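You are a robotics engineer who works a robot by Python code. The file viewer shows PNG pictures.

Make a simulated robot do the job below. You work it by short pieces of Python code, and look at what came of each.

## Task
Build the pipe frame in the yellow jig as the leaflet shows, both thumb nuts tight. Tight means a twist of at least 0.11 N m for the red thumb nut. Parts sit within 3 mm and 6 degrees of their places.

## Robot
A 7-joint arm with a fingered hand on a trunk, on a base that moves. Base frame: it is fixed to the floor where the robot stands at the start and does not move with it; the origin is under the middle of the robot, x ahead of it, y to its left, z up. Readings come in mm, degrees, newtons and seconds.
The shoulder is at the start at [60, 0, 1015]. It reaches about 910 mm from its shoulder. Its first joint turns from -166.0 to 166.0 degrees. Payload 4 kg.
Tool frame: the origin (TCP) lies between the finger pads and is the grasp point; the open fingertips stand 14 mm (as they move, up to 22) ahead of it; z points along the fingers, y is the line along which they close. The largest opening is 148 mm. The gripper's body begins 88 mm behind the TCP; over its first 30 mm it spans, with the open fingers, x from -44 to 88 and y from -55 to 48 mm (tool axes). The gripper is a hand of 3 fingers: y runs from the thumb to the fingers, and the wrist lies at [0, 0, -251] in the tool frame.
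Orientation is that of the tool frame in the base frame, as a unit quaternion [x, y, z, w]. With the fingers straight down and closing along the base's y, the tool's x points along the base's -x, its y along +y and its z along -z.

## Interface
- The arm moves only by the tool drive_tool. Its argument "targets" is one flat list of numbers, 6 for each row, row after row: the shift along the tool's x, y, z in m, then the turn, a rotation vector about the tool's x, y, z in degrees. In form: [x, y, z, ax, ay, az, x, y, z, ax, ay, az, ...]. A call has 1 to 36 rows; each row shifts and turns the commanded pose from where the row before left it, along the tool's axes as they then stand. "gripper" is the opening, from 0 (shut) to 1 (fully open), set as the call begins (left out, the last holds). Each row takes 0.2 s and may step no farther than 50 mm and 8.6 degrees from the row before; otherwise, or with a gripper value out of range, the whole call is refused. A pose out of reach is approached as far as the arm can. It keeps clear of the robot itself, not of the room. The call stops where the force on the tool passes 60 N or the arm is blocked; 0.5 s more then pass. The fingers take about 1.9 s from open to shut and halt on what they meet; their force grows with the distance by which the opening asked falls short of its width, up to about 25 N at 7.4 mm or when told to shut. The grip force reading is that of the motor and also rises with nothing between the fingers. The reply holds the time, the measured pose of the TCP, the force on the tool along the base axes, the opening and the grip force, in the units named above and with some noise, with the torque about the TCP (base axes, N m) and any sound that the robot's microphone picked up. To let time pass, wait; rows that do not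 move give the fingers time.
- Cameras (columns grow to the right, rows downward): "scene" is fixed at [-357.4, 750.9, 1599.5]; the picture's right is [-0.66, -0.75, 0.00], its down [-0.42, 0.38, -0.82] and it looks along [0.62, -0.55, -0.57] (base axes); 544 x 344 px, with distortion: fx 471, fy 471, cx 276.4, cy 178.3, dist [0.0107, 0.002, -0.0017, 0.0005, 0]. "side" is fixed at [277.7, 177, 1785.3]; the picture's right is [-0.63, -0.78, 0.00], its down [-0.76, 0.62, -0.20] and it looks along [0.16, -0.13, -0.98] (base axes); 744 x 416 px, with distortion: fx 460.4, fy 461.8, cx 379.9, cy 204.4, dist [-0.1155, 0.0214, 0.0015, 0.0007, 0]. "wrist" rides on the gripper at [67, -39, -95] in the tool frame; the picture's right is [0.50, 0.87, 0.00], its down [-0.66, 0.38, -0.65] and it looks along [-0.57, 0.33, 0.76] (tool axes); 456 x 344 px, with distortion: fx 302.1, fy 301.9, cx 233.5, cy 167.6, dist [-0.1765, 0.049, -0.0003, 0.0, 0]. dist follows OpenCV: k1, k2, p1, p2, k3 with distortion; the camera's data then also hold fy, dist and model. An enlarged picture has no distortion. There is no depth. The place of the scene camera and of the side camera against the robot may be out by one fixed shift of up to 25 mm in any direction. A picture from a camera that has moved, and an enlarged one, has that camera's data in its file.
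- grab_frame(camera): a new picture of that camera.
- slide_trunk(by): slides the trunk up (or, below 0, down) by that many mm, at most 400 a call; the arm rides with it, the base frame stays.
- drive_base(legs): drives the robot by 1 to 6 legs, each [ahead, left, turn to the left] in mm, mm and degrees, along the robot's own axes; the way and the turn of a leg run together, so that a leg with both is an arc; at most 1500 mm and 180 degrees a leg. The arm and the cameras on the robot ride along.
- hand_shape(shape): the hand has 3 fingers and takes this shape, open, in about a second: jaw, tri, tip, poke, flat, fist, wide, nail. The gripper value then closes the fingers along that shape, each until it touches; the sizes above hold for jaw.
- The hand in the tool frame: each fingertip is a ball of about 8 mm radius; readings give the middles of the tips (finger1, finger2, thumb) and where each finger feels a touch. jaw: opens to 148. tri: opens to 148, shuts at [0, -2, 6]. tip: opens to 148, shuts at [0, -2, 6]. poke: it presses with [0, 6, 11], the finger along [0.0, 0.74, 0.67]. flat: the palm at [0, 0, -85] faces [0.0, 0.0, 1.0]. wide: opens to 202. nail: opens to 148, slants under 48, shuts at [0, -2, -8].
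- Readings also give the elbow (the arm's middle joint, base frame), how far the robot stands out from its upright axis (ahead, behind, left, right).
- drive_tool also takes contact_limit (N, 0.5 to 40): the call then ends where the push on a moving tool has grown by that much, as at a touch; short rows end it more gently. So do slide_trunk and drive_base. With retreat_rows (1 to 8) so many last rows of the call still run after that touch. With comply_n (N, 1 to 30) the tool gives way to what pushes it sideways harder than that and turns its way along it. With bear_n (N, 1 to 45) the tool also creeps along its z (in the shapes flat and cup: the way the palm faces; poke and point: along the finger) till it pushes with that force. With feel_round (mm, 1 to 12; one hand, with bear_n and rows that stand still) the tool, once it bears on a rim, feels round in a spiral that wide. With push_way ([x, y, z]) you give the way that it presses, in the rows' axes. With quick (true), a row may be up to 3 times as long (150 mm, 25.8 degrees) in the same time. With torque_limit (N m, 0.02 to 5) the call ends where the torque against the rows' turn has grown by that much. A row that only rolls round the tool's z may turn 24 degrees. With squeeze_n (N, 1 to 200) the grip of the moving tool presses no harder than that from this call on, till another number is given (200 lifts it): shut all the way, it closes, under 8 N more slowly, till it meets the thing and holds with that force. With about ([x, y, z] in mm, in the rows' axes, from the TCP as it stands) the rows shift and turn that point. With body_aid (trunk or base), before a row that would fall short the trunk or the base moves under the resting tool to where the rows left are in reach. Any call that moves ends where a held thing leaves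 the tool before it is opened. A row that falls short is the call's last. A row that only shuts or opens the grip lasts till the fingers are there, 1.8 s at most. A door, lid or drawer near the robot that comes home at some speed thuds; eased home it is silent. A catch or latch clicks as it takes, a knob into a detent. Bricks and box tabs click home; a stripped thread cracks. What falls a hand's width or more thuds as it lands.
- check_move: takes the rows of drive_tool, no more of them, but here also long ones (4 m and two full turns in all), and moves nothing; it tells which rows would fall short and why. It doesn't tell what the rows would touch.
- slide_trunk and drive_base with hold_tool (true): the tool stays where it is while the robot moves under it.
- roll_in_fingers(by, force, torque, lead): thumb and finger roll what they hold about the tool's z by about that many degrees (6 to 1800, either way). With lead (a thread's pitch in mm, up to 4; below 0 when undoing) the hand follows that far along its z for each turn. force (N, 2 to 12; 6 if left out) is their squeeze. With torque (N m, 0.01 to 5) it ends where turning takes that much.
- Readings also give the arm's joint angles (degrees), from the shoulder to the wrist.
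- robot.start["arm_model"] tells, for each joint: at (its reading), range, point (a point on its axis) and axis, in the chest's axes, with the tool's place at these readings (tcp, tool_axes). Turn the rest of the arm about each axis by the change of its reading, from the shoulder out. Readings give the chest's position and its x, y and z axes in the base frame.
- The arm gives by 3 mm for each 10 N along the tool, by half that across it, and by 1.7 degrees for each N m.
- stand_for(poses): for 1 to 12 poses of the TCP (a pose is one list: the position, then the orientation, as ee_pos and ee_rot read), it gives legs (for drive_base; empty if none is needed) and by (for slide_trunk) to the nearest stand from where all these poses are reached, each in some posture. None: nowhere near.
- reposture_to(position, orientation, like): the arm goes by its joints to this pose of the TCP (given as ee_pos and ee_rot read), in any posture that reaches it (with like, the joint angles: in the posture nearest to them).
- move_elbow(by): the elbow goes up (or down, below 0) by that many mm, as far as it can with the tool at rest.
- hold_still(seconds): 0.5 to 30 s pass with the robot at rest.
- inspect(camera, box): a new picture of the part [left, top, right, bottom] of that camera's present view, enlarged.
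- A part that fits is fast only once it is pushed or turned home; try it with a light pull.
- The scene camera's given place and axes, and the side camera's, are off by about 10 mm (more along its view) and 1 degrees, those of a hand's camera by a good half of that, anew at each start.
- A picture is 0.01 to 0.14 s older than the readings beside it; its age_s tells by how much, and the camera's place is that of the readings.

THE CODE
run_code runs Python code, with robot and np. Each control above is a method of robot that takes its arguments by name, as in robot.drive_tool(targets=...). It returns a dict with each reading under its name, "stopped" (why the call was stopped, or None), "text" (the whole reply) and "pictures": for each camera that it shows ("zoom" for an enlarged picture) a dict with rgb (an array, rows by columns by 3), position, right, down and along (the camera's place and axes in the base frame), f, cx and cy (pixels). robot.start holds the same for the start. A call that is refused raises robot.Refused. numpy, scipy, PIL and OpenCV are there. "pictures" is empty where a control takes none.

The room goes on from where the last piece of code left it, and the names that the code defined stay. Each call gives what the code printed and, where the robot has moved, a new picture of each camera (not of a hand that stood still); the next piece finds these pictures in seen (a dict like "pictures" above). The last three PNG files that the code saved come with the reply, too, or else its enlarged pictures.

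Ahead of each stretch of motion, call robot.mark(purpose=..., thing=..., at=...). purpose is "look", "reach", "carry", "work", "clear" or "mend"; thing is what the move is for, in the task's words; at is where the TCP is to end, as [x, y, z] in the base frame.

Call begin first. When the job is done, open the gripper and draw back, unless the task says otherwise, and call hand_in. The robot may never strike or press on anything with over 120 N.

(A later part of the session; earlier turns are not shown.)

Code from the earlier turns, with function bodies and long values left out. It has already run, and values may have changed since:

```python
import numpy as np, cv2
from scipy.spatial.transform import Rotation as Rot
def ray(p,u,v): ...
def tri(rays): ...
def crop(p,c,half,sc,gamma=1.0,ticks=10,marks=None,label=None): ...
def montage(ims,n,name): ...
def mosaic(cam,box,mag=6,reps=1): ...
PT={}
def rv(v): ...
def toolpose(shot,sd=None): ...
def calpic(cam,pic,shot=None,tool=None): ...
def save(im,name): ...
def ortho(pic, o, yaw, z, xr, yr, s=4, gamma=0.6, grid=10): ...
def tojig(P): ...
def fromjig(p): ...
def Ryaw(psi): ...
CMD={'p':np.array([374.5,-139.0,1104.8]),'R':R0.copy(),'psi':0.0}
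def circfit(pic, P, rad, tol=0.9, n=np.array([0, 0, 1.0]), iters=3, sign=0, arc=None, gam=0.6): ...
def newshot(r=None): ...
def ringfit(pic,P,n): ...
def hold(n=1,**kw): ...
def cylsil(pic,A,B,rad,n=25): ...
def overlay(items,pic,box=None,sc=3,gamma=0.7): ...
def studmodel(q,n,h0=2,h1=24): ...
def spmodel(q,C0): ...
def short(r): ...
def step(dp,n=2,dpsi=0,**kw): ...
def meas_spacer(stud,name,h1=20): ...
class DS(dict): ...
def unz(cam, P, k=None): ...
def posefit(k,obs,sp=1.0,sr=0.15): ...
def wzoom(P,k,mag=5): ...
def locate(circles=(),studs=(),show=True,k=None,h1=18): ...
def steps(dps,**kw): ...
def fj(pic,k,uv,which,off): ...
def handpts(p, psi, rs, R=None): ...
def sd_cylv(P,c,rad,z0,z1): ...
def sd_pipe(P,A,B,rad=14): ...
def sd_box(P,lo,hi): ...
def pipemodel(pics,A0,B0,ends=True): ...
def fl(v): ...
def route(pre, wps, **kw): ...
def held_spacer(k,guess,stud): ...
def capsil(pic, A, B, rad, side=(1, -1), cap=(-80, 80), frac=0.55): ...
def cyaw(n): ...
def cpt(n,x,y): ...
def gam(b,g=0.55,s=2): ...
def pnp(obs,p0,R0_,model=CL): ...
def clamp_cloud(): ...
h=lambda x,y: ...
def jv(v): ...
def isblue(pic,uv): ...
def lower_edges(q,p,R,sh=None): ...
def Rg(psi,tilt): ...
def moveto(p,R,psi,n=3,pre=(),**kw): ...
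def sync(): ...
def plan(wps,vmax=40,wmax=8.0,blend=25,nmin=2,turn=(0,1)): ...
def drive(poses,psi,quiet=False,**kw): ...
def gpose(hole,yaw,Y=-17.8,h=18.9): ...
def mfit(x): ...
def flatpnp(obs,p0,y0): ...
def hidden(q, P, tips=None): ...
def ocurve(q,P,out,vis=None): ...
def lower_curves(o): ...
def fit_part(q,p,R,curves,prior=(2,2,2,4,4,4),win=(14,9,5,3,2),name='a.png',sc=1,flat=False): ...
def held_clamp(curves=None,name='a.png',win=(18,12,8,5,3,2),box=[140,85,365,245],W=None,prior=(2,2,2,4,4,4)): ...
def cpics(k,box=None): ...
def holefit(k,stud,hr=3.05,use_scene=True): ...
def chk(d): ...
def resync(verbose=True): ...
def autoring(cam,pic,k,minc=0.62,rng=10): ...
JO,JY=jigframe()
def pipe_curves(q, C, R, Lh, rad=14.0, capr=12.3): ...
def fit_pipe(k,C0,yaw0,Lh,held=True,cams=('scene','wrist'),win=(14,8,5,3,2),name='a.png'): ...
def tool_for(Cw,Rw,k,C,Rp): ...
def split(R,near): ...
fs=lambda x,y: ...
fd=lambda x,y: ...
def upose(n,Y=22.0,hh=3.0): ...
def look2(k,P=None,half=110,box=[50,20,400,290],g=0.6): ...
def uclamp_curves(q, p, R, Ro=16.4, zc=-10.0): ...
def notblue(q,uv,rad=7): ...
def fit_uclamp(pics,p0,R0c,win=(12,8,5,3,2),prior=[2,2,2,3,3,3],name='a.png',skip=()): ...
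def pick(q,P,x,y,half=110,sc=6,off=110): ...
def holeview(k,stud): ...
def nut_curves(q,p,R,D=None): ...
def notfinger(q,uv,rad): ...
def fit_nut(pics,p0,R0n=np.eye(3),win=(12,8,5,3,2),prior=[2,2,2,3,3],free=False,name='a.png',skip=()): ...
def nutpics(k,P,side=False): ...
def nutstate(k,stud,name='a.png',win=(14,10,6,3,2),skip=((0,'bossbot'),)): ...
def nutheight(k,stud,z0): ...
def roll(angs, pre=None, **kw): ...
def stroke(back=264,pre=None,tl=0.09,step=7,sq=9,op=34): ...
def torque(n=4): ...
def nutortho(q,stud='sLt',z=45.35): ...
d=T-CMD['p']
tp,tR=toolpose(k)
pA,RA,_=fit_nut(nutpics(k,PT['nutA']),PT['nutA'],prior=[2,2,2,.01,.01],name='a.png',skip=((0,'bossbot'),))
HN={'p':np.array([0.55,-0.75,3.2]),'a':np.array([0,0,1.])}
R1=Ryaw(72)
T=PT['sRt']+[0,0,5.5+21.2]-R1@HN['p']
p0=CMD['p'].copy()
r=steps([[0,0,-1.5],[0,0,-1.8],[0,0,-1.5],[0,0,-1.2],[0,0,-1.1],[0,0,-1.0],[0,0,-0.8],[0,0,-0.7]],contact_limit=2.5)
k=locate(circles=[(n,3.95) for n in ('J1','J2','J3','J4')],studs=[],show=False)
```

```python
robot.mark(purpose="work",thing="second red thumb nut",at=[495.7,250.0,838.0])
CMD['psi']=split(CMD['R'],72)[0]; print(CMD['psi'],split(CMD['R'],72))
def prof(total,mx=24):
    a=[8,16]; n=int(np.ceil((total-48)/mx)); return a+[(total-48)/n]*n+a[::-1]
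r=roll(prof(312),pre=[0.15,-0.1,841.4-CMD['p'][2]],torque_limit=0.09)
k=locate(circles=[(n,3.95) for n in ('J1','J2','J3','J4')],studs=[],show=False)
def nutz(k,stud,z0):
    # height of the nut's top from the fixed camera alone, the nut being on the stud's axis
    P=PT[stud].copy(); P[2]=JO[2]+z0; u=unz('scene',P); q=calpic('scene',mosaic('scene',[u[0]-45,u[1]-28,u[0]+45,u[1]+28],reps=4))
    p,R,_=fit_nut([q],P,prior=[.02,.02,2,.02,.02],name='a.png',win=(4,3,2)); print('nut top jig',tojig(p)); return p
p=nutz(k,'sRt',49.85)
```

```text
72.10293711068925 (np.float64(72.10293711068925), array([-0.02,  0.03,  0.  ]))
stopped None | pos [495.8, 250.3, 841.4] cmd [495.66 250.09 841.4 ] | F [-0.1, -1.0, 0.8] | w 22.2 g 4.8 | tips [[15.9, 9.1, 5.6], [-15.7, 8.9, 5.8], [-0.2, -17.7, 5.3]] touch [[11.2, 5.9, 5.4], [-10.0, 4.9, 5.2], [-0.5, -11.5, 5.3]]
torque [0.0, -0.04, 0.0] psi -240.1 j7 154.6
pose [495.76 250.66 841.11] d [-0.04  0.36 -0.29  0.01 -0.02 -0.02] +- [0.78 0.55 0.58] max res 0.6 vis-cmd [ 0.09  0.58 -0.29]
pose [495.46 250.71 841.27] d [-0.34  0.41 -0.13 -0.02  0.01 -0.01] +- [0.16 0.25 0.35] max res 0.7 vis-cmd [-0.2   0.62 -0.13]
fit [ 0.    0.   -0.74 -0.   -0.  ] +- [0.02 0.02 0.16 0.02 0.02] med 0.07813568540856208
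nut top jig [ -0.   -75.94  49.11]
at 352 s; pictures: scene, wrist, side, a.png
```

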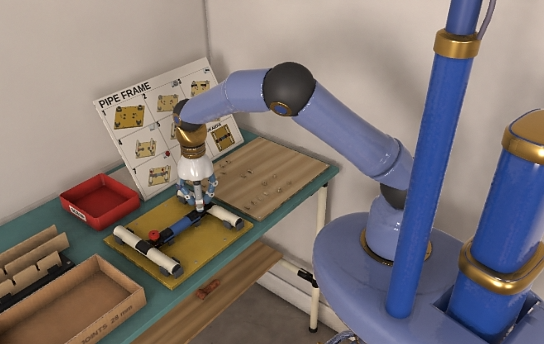

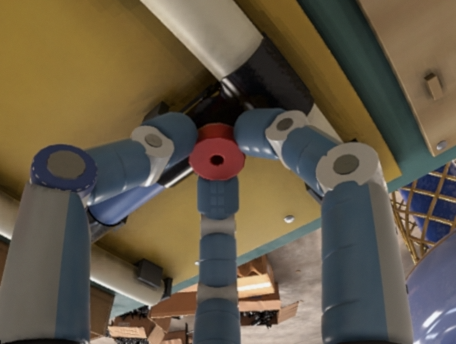

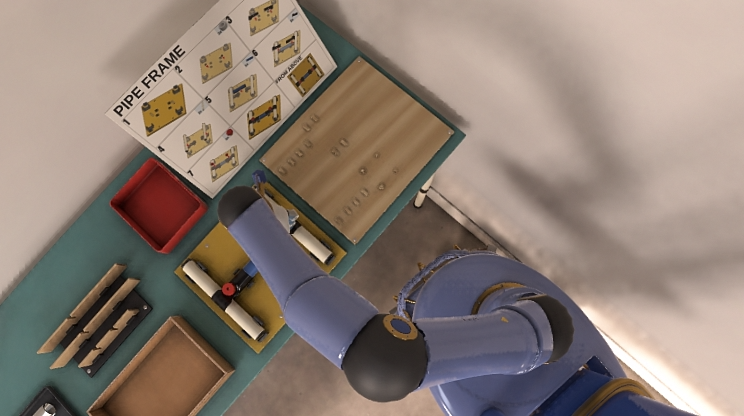

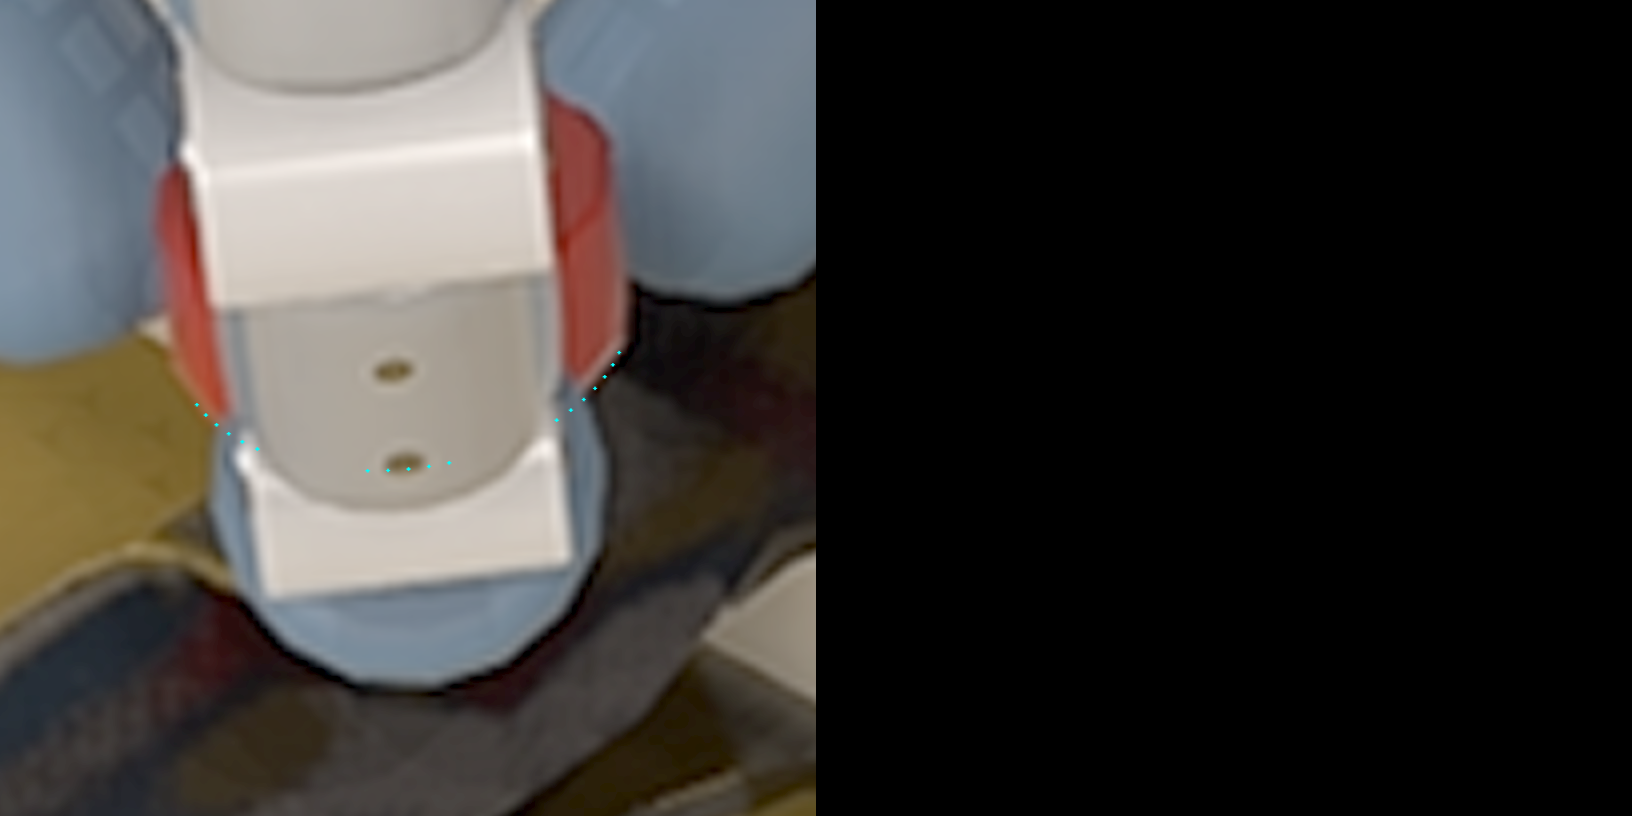

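```python
def stroke2(z,ang=336,fwd=None,sq=8,tl=0.09):
    r=roll([0]+[-a for a in prof(ang)],pre=[0,0,z-CMD['p'][2]],gripper=34/148)
    assert not r['stopped'] and r.get('touch') is None
    r=roll([0],gripper=0,squeeze_n=sq)
    if r['grasp_force']<4: r=roll([0])
    assert r['grasp_force']>3.5 and 17<r['width']<25
    return roll(fwd or prof(ang),torque_limit=tl)
for z in (841.1,840.3):
    r=stroke2(z)
    if r['stopped']: break
k=locate(circles=[(n,3.95) for n in ('J1','J2','J3','J4')],studs=[],show=False); tp,tR=toolpose(k)
def nutz2(k,stud,z0):
    # hand camera: where the ray to the nut's hole passes the stud's axis
    P=PT[stud].copy(); P[2]=JO[2]+z0; q=calpic('wrist',wzoom(P,k,6),k); c,r_,e,Pc=circfit(q,P,2.85,tol=2.0,iters=4)
    out=tri([ray(q,*c),(PT[stud],np.array([0,0,1.]))]); tp,tR=toolpose(k)
    save(crop(q,c,170,2,0.7,marks=c),'a.png'); print('nut top z',round(tojig(out[0])[2],2),'miss',np.round(out[1][0]*2,2),'r',round(r_,2),'in tool',tR.T@(out[0]-tp)); return out[0]
Pn=nutz2(k,'sRt',48.0)
```

```text
stopped None | pos [495.5, 249.1, 841.8] cmd [495.66 250.09 841.1 ] | F [0.0, 0.4, -0.1] | w 32.9 g 0.0 | tips [[21.0, 11.5, 5.6], [-20.8, 12.8, 5.6], [0.0, -24.6, 6.1]] touch None
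torque [0.0, 0.0, -0.04] psi 96.2 j7 -137.7
stopped None | pos [496.6, 250.0, 842.4] cmd [495.66 250.09 841.1 ] | F [0.67, 0.47, 0.49] | w 19.3 g 8.5 | tips [[16.0, 9.0, 5.3], [-15.7, 9.2, 6.8], [0.4, -16.6, 6.4]] touch [[11.1, 6.0, 3.9], [-10.6, 6.0, 6.1], [1.0, -11.0, 5.7]]
torque [0.01, -0.02, -0.01] psi 95.8 j7 -137.4
stopped None | pos [496.7, 250.1, 841.9] cmd [495.66 250.09 841.1 ] | F [2.8, 0.0, -0.4] | w 19.3 g 7.9 | tips [[16.0, 9.0, 5.3], [-15.7, 9.2, 6.8], [0.4, -16.6, 6.4]] touch [[10.8, 6.0, 5.1], [-11.5, 6.0, 5.8], [-0.6, -11.7, 5.5]]
torque [-0.02, -0.03, 0.02] psi -239.9 j7 154.2
stopped None | pos [495.9, 250.4, 840.4] cmd [495.66 250.09 840.3 ] | F [-0.5, 0.4, 0.6] | w 33.0 g 0.0 | tips [[22.1, 12.5, 5.8], [-22.1, 12.1, 6.0], [-0.2, -25.1, 6.8]] touch None
torque [0.0, 0.0, -0.02] psi 96.3 j7 -137.6
stopped None | pos [495.7, 250.7, 840.0] cmd [495.66 250.09 840.3 ] | F [-0.22, 0.28, 0.39] | w 20.1 g 5.8 | tips [[15.5, 8.5, 5.0], [-15.8, 8.3, 5.6], [-0.2, -17.7, 5.2]] touch [[11.2, 5.6, 4.6], [-11.2, 6.8, 6.3], [-0.4, -12.2, 5.8]]
torque [0.0, -0.04, 0.01] psi 96.0 j7 -137.3
stopped None | pos [494.3, 251.0, 840.5] cmd [495.66 250.09 840.3 ] | F [1.2, 0.8, -0.3] | w 20.1 g 5.7 | tips [[15.5, 8.5, 5.0], [-15.8, 9.1, 5.9], [-0.1, -17.7, 6.0]] touch [[10.8, 5.8, 5.8], [-10.1, 6.0, 6.0], [-0.4, -12.0, 6.2]]
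torque [-0.03, 0.03, 0.0] psi -240.2 j7 153.8
pose [494.45 251.31 840.48] d [ 0.15  0.31 -0.02  0.01 -0.01 -0.03] +- [0.78 0.55 0.58] max res 0.7 vis-cmd [-1.21  1.23  0.18]
pose [494.45 251.31 840.48] d [ 0.15  0.31 -0.02  0.01 -0.01 -0.03] +- [0.78 0.55 0.58] max res 0.7 vis-cmd [-1.21  1.23  0.18]
nut top z 48.26 miss 0.02 r 0.81 in tool [ 1.87 -0.43  3.59]
at 372 s; pictures: scene, wrist, side, a.png
```

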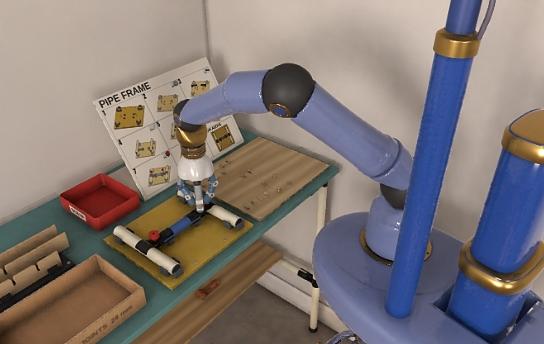

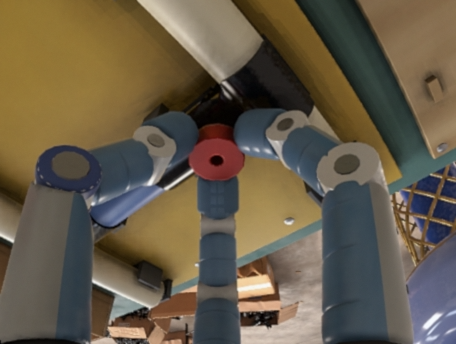

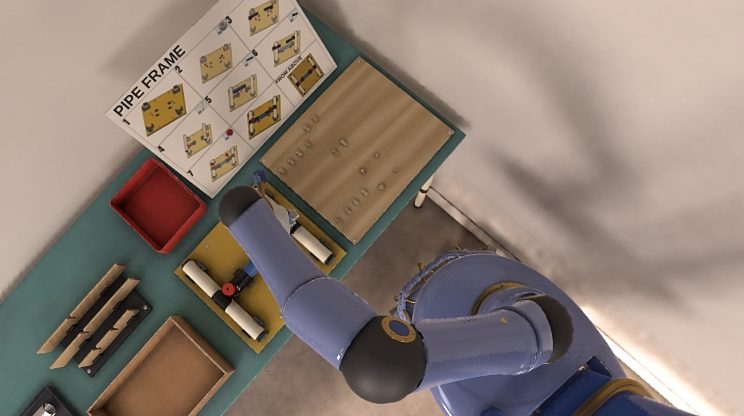

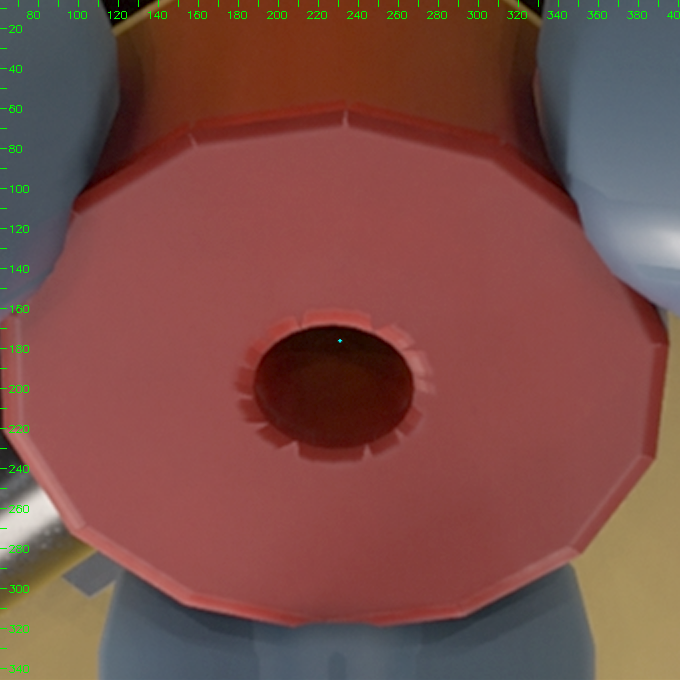

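```python
for z in (839.4,838.5):
    r=stroke2(z)
    if r['stopped']: break
if not r['stopped']:
    r=roll([0]+[-a for a in prof(336)],pre=[0,0,837.8-CMD['p'][2]],gripper=34/148)
k=locate(circles=[(n,3.95) for n in ('J1','J2','J3','J4')],studs=[],show=False); tp,tR=toolpose(k)
qw,qs2=look2(k,P=PT['sRt']+[0,0,5],half=90)
```

```text
stopped None | pos [494.1, 251.5, 840.7] cmd [495.66 250.09 839.4 ] | F [0.7, 0.4, 0.4] | w 33.1 g 0.1 | tips [[21.3, 12.1, 5.7], [-21.4, 12.8, 5.5], [0.6, -24.6, 6.0]] touch None
torque [-0.01, -0.04, 0.01] psi 96.5 j7 -138.0
stopped None | pos [494.1, 251.4, 840.2] cmd [495.66 250.09 839.4 ] | F [0.39, -0.21, 0.13] | w 19.8 g 4.9 | tips [[15.9, 8.9, 6.6], [-16.1, 8.1, 6.0], [-0.5, -17.7, 6.0]] touch [[10.6, 5.4, 5.7], [-9.5, 6.0, 6.3], [-0.3, -11.8, 5.7]]
torque [0.01, 0.0, -0.04] psi 96.2 j7 -137.8
stopped None | pos [496.7, 251.6, 838.2] cmd [495.66 250.09 839.4 ] | F [-0.1, -0.2, 0.3] | w 19.8 g 8.2 | tips [[15.9, 8.9, 6.6], [-15.6, 8.9, 5.6], [0.4, -17.2, 5.8]] touch [[10.9, 5.6, 6.5], [-9.6, 7.2, 5.8], [-0.1, -12.5, 6.0]]
torque [-0.03, -0.03, 0.02] psi -240.0 j7 154.1
stopped None | pos [496.5, 251.1, 838.4] cmd [495.66 250.09 838.5 ] | F [0.4, -0.1, 0.0] | w 33.3 g 0.0 | tips [[20.7, 13.5, 6.3], [-22.5, 12.8, 5.5], [0.4, -24.5, 6.4]] touch None
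torque [-0.01, 0.0, -0.01] psi 96.3 j7 -137.8
stopped None | pos [496.3, 251.1, 836.5] cmd [495.66 250.09 838.5 ] | F [0.03, 0.02, 0.37] | w 21.4 g 5.6 | tips [[15.7, 8.9, 5.2], [-15.6, 9.3, 6.2], [0.0, -17.1, 5.0]] touch [[12.0, 6.2, 6.0], [-10.3, 7.0, 5.7], [-1.3, -11.6, 4.9]]
torque [-0.01, 0.01, -0.03] psi 96.0 j7 -137.6
stopped None | pos [497.0, 251.4, 837.1] cmd [495.66 250.09 838.5 ] | F [0.4, -0.3, 0.0] | w 20.3 g 7.8 | tips [[15.7, 8.9, 5.2], [-15.6, 9.3, 6.2], [0.0, -17.1, 5.0]] touch [[11.3, 5.8, 5.7], [-10.4, 6.3, 5.7], [-0.3, -11.8, 5.1]]
torque [0.05, 0.01, 0.0] psi -240.0 j7 153.9
stopped None | pos [496.0, 251.8, 838.0] cmd [495.66 250.09 837.8 ] | F [-0.5, 0.1, -0.1] | w 34.8 g 0.1 | tips [[21.4, 12.8, 6.1], [-22.2, 13.3, 5.5], [-0.4, -25.5, 6.1]] touch None
torque [-0.01, -0.03, 0.0] psi 96.2 j7 -137.4
pose [495.58 250.7  838.21] d [-0.42 -1.1   0.21  0.06 -0.02  0.01] +- [0.81 0.6  0.61] max res 1.1 vis-cmd [-0.08  0.62  0.41]
pose [496.56 250.31 837.73] d [ 0.56 -1.49 -0.27  0.06 -0.13  0.01] +- [0.27 0.12 0.32] max res 1.5 vis-cmd [ 0.9   0.23 -0.07]
at 396 s; pictures: scene, wrist, side, a.png, b.png
```

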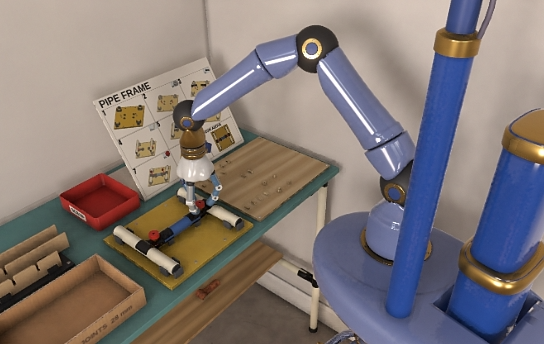

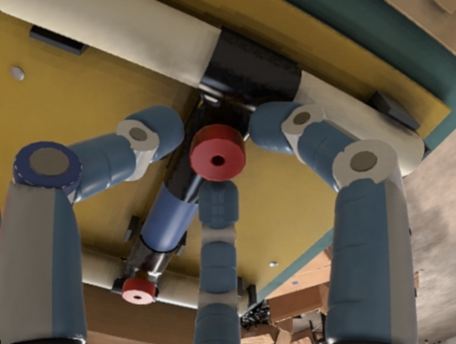

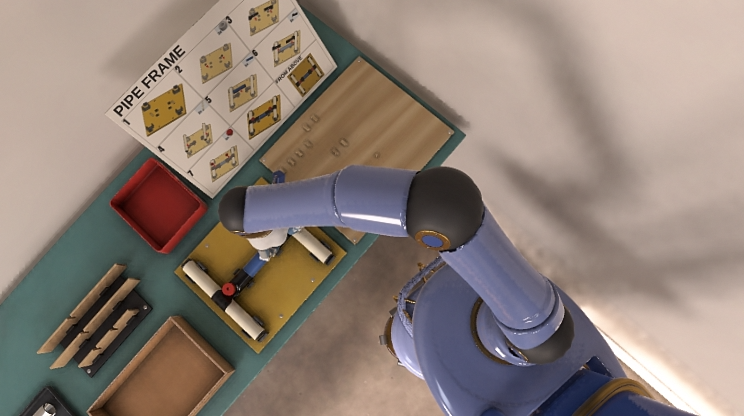

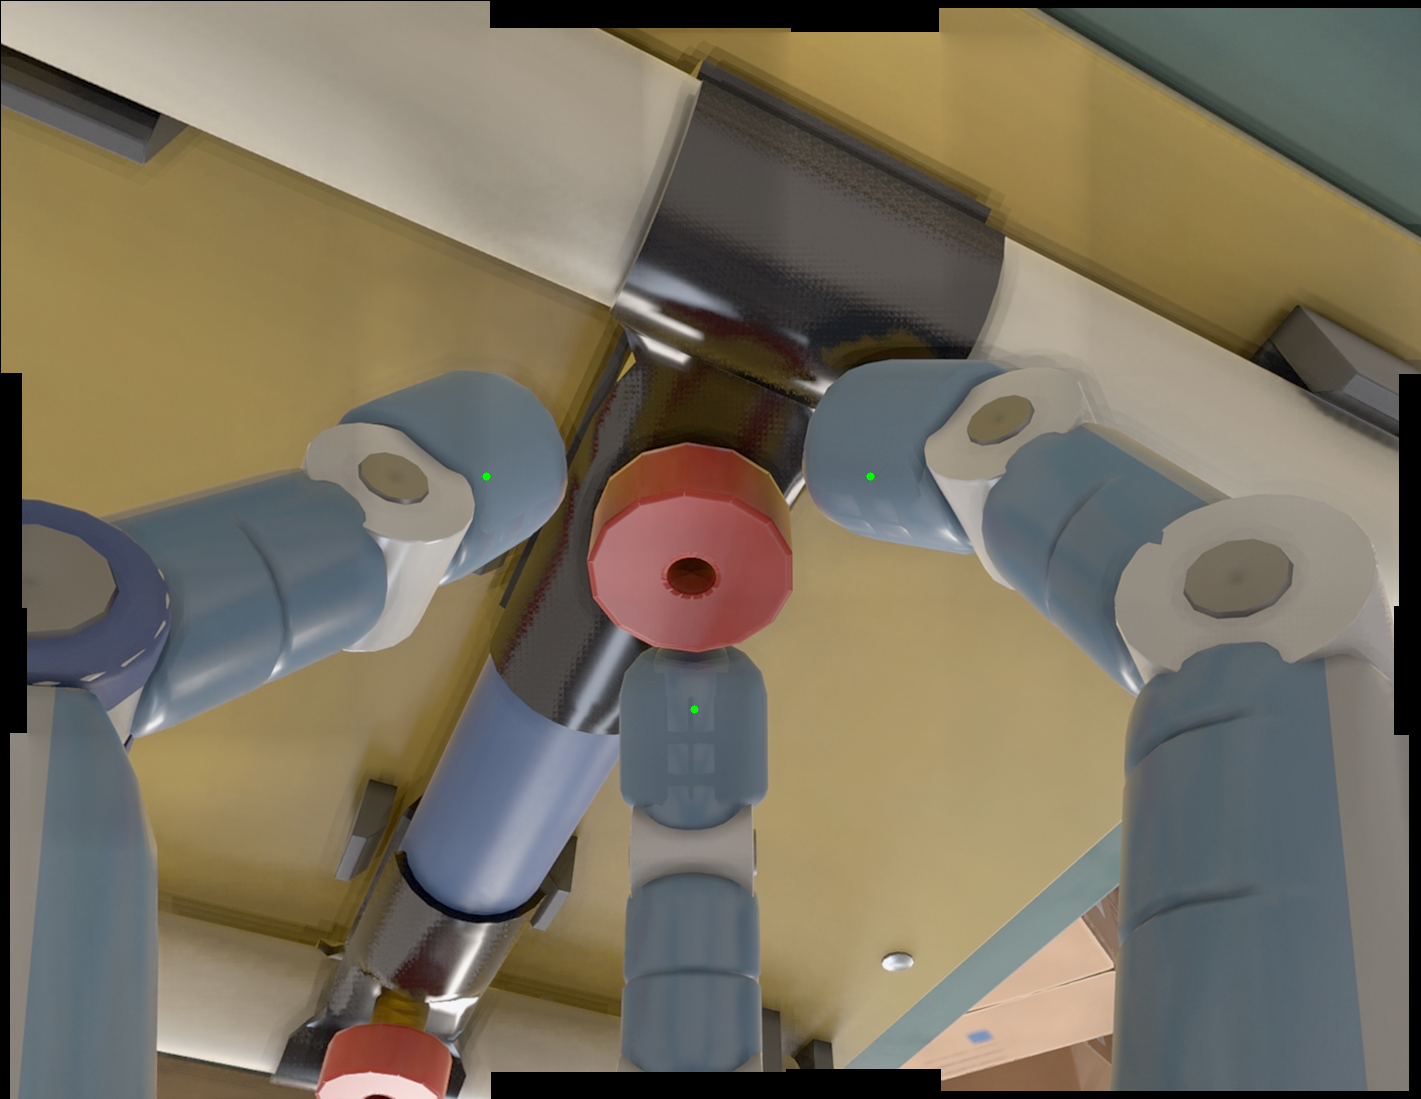

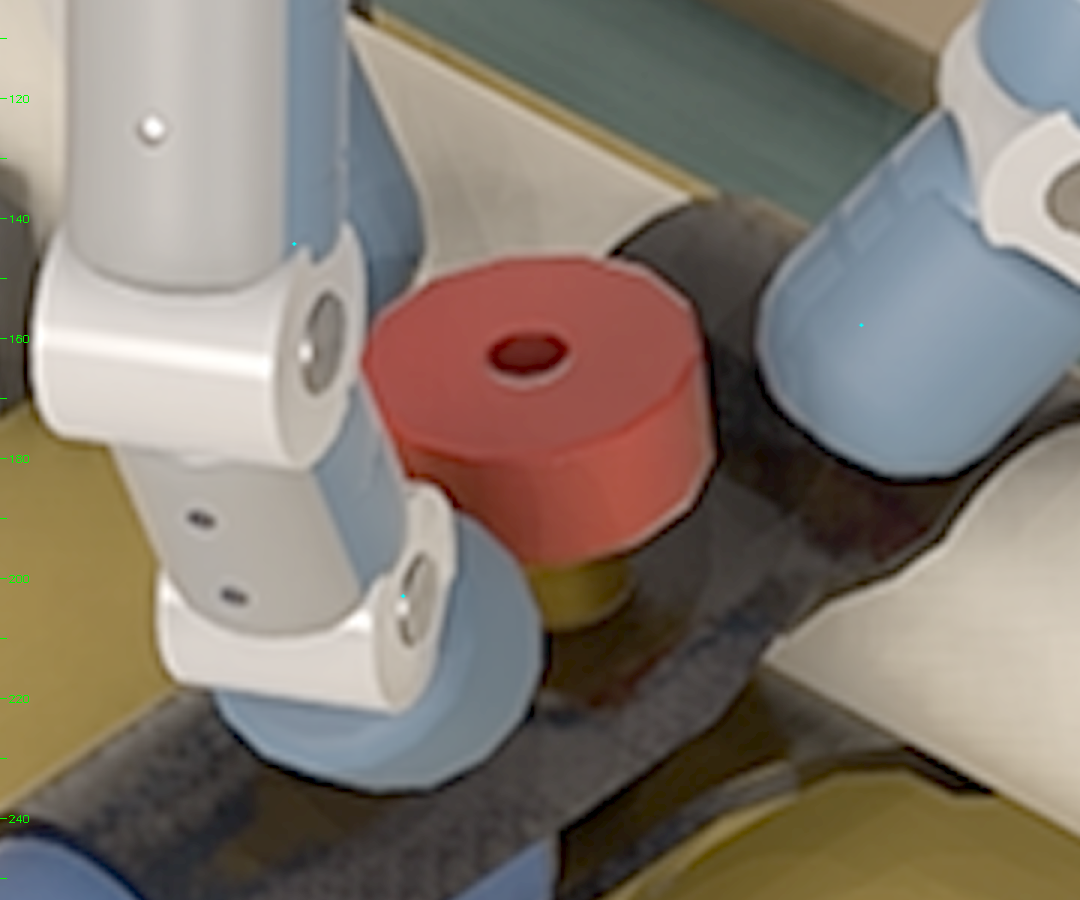

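```python
Pn,e=tri([ray(qs2,*pick(qs2,PT['sRt']+[0,0,5],528,356,half=90,off=90)),ray(qw,691,576)]); print('nut top',tojig(Pn),e,'in tool',tR.T@(Pn-tp))
p=nutz(k,'sLt',45.3)
```

```text
nut top [  0.08 -75.9   45.92] [0.0012454600136621679, 0.0012454600135373953] in tool [0.23 0.78 3.18]
fit [0.   0.   0.03 0.   0.  ] +- [0.02 0.02 0.04 0.02 0.02] med 0.2522246785805182
nut top jig [-0.01 75.93 45.33]
at 396 s; pictures: a.png
```

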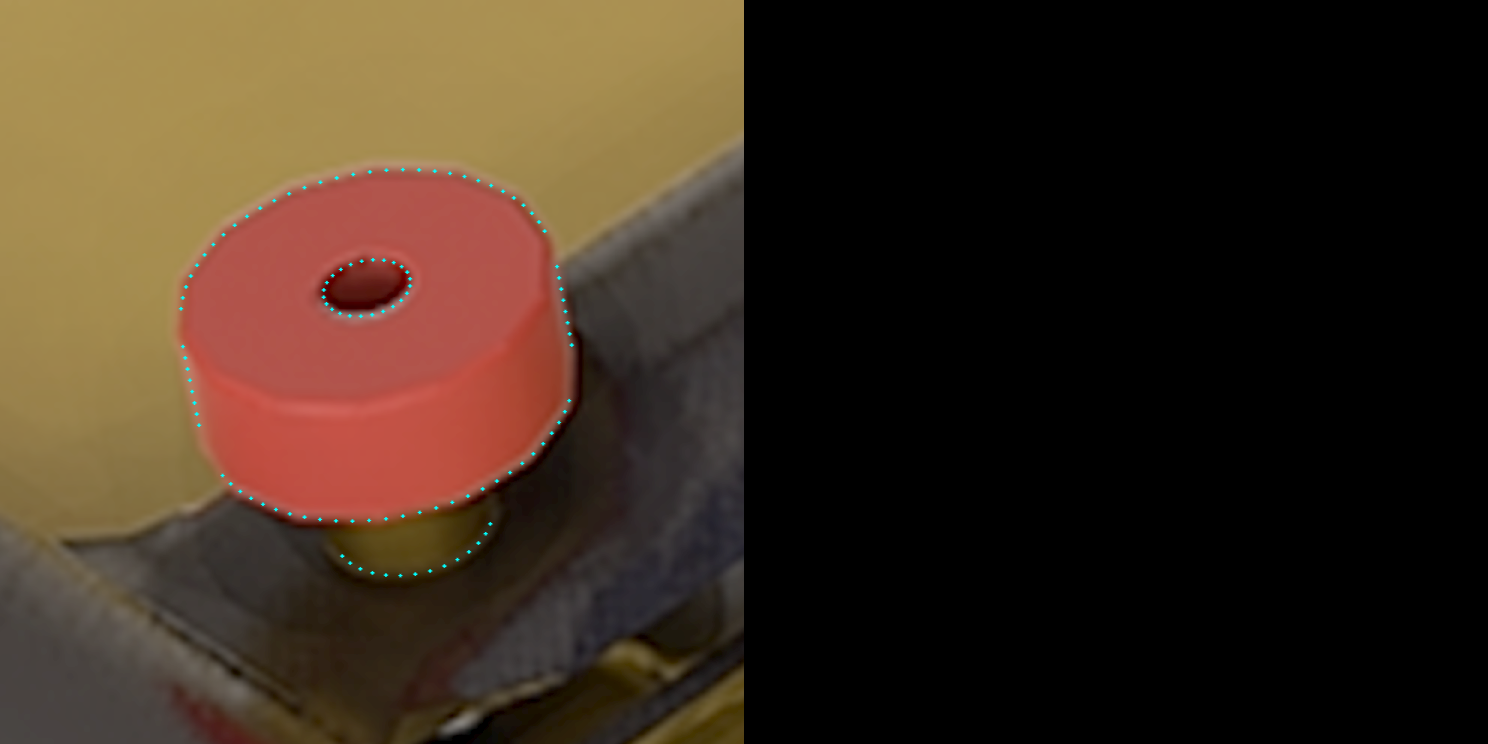

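```python
r=roll([0],gripper=0,squeeze_n=12)
if r['grasp_force']<6: r=roll([0,0])
assert r['grasp_force']>4.5
r=roll([8,16,20,20,20,18,15,12,10]+[8]*4+[6]*9,torque_limit=0.14)
torque(3)
```

```text
stopped None | pos [495.7, 252.1, 837.6] cmd [495.66 250.09 837.8 ] | F [-0.2, 0.05, 0.25] | w 19.7 g 8.4 | tips [[15.6, 9.3, 6.0], [-15.5, 9.0, 6.2], [-0.5, -16.7, 6.4]] touch [[12.7, 5.8, 5.5], [-10.0, 5.3, 6.2], [-0.6, -12.0, 5.7]]
torque [-0.01, 0.02, -0.05] psi 96.1 j7 -137.3
stopped None | pos [493.1, 249.9, 837.4] cmd [495.66 250.09 837.8 ] | F [-0.7, -0.9, -0.1] | w 19.1 g 12.7 | tips [[15.6, 9.3, 6.0], [-14.3, 8.9, 5.9], [-0.5, -16.7, 6.4]] touch [[11.0, 5.7, 6.2], [-9.6, 7.7, 6.4], [-0.2, -12.6, 6.0]]
torque [-0.01, 0.02, 0.07] psi -128.7 j7 57.8
torque [0.08, 0.1, 0.08] mean 0.087 F [-0.8, -1.47, -0.08] g 12.1
at 403 s; pictures: scene, wrist, side
```

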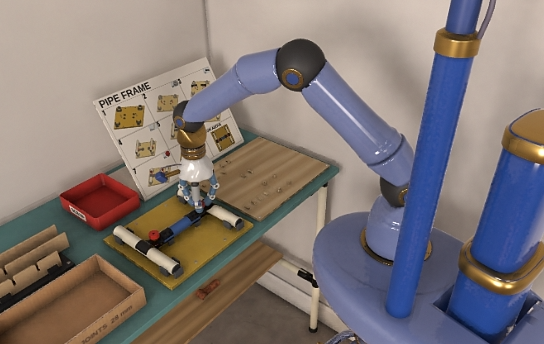

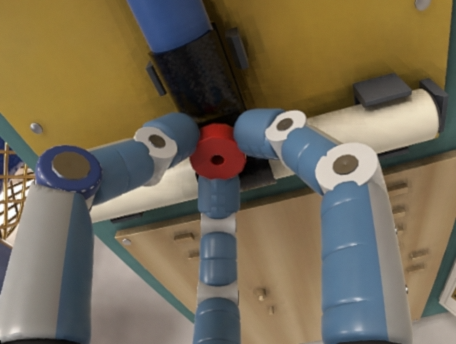

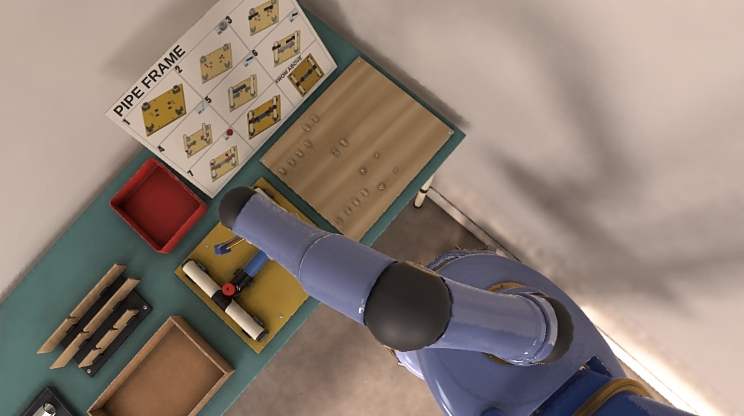

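```python
r=roll([4,5,5,5,5,5,5,4,3,3],torque_limit=0.13)
torque(6)
```

```text
stopped None | pos [493.5, 250.3, 837.3] cmd [495.66 250.09 837.8 ] | F [-2.8, 0.1, -1.3] | w 19.4 g 12.2 | tips [[15.8, 8.5, 5.3], [-14.3, 8.9, 5.9], [-0.5, -16.7, 6.4]] touch [[11.1, 6.5, 4.9], [-10.2, 6.3, 5.7], [0.9, -11.5, 6.5]]
torque [-0.02, 0.0, 0.2] psi -172.5 j7 94.8
torque [0.18, 0.16, 0.19, 0.2, 0.17, 0.17] mean 0.178 F [-2.47, 0.49, 0.03] g 11.9
at 409 s; pictures: scene, wrist, side
```

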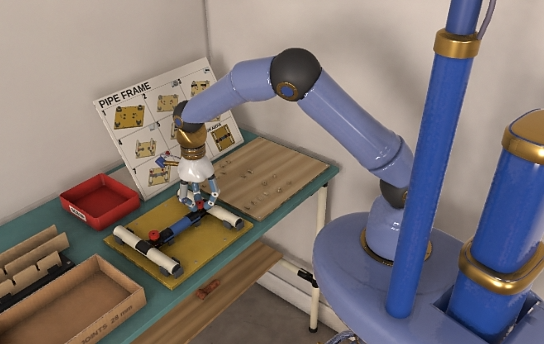

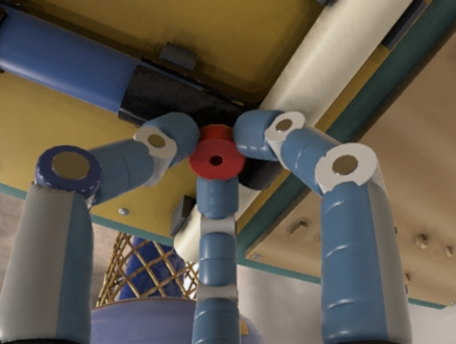

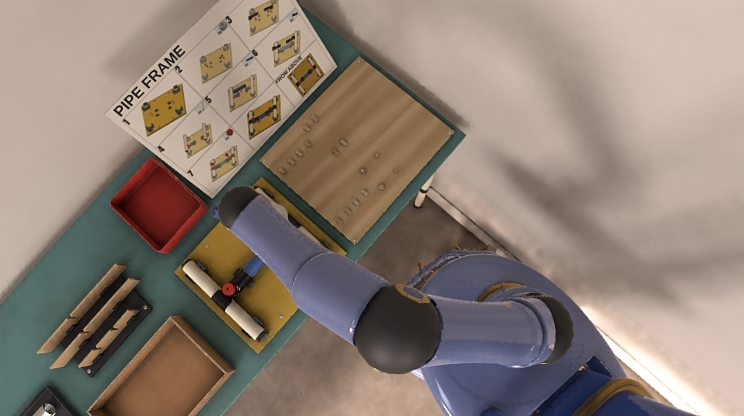

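```python
END=np.array([440.,60,950])
robot.mark(purpose="clear",thing="pipe frame",at=list(END))
r=steps([[0,0,0],[0,0,0.5],[0,0,2],[0,0,8],[0,0,16]],gripper=44/148)
p0=CMD['p'].copy()
r=route([],[p0+[0,0,50],(END,CMD['psi'],0)],vmax=38,blend=30,gripper=1.0,squeeze_n=200)
print(r['text'])
```

```text
stopped None | pos [496.6, 250.4, 863.3] cmd [495.66 250.09 864.3 ] | F [-0.1, 0.1, 0.2] | w 44.9 g 0.1 | tips [[25.9, 14.7, 5.3], [-26.0, 14.7, 5.8], [-0.3, -29.7, 6.3]] touch None
9 rows
stopped None | pos [441.7, 60.6, 948.7] cmd [440.  60. 950.] | F [0.2, -0.3, -1.2] | w 148.2 g 0.0 | tips [[71.2, 41.4, 6.5], [-71.5, 40.5, 6.3], [-0.3, -82.0, 5.3]] touch None
joints [-45.1, 12.2, -40.6, 112.2, 9.3, 58.8, 83.1]
t: 413.7
ee_pos: [441.7, 60.6, 948.7]
ee_rot: [0.998, 0.063, 0.0, 0.0]
force: [0.2, -0.3, -1.2]
ft_torque: [0.01, -0.04, 0.0]
width: 148.2
grasp_force: 0.0
shape: tip
fingertips: [[71.2, 41.4, 6.5], [-71.5, 40.5, 6.3], [-0.3, -82.0, 5.3]]
joint angles: [-45.1, 12.2, -40.6, 112.2, 9.3, 58.8, 83.1]
elbow: [146.6, 49.4, 1335.0]
joints allow a turn about the tool's z of: [140.0, -260.0]
trunk travel left (down, up): [-448.0, 142.0]
robot x, y, heading: [1.9, 1.6, -0.1]
stands out: [531.0, 350.0, 329.0, 315.0]
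chest position: [0.2, 0.4, 1013.3]
chest axes: [[1.0, 0.0, -0.0001], [0.0, 1.0, -0.0001], [0.0001, 0.0001, 1.0]]
at 414 s; pictures: scene, wrist, side
```

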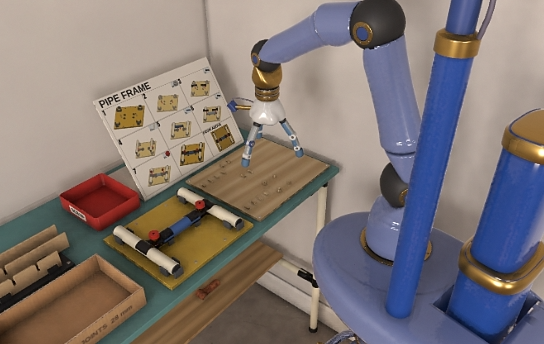

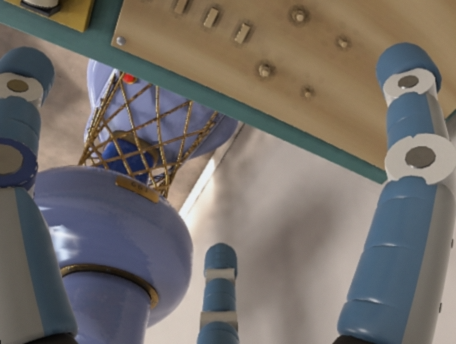

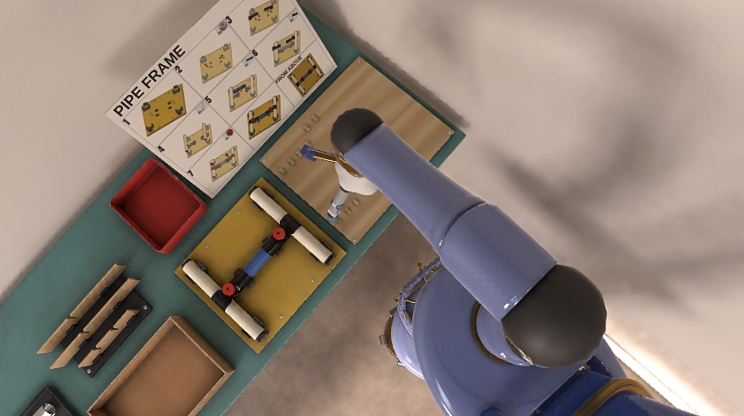

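```python
k=newshot()
for nm,c,yw,Lh in (('left white',[0,104.85,16],JY,110),('right white',[0,-104.85,16],JY,110)):
    print(nm); fit_pipe(k,fromjig(c),yw,Lh,held=False,cams=('scene','side'),name=None,win=(5,3,2))
Qs=calpic('scene',mosaic('scene',[100,180,260,290],reps=2)); Qd=calpic('side',mosaic('side',[168,170,352,358],reps=2)); Qs['cam']='scene'; Qd['cam']='side'
for s,yw in (('sLt',JY),('sRt',JY+180)):
    P=PT[s].copy(); P[2]=JO[2]+45.3
    p,R,_=fit_nut([Qs,Qd],P,prior=[1,1,1,2,2],name=None,win=(4,3,2)); print(s,'nut top',tojig(p),'lean',np.degrees(R[:2,2]))
    P[2]=JO[2]+24.6; p,Rc=fit_uclamp([Qs,Qd],P,rv([0,0,yw]),name=None,win=(4,3,2),prior=[.5,.5,1,2,2,2],skip=(('scene','hole'),('side','hole')))
    print('  upper half',tojig(p),np.degrees(Rot.from_matrix(rv([0,0,-yw])@Rc).as_rotvec()))
save(gam(Qs['rgb'],0.7,1.5),'a.png')
Ql=mosaic('side',[205,40,330,180],reps=2)
montage([ortho(Qd,JO,JY,20,(-135,135),(-135,135),s=3.5,gamma=0.7,grid=0),gam(Ql['rgb'],0.8,1)[:945,:945]],2,'b.png')
st=robot.start['pictures']; montage([st['side']['rgb'],robot.grab_frame(camera='side')['pictures']['side']['rgb'],st['scene']['rgb'],robot.grab_frame(camera='scene')['pictures']['scene']['rgb']],2,'c.png')
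```

```text
left white
fit [ 0.44  0.59 -0.5  -0.05  0.14] +- [0.06 0.02 0.04 0.01 0.03] med 0.12160748642568758
pipe centre jig [  0.54 105.36  15.5 ] yaw-JY -0.05317025738144032 pitch 0.1355115465618588 in tool [  68.93 -362.15  144.58]
right white
fit [ 0.09 -0.01 -0.68 -0.07  0.17] +- [0.07 0.02 0.05 0.02 0.04] med 0.2279082394900053
pipe centre jig [   0.08 -104.88   15.32] yaw-JY -0.07448199318407056 pitch 0.1747042278157985 in tool [  78.96 -152.15  144.75]
fit [-0.07  0.08  0.1  -0.18  0.27] +- [0.04 0.04 0.04 0.39 0.3 ] med 0.25964435311366124
sLt nut top [-0.06 76.02 45.4 ] lean [0.27 0.18]
fit [-0.55  0.48 -0.19 -0.27 -1.29 -0.58] +- [0.03 0.03 0.07 0.11 0.25 0.06] med 0.19497842564788656
  upper half [-0.47 76.5  24.41] [-0.5  -1.22 -0.58]
fit [-0.06  0.1   0.17 -0.68 -0.06] +- [0.04 0.03 0.05 0.23 0.27] med 0.35301960479109334
sRt nut top [ -0.05 -75.84  45.47] lean [-0.06  0.68]
fit [-0.42 -0.36 -0.08 -0.1  -0.8   0.27] +- [0.04 0.04 0.09 0.17 0.31 0.07] med 0.15837255458871047
  upper half [ -0.49 -76.22  24.52] [0.23 0.78 0.27]
at 414 s; pictures: a.png, b.png, c.png
```

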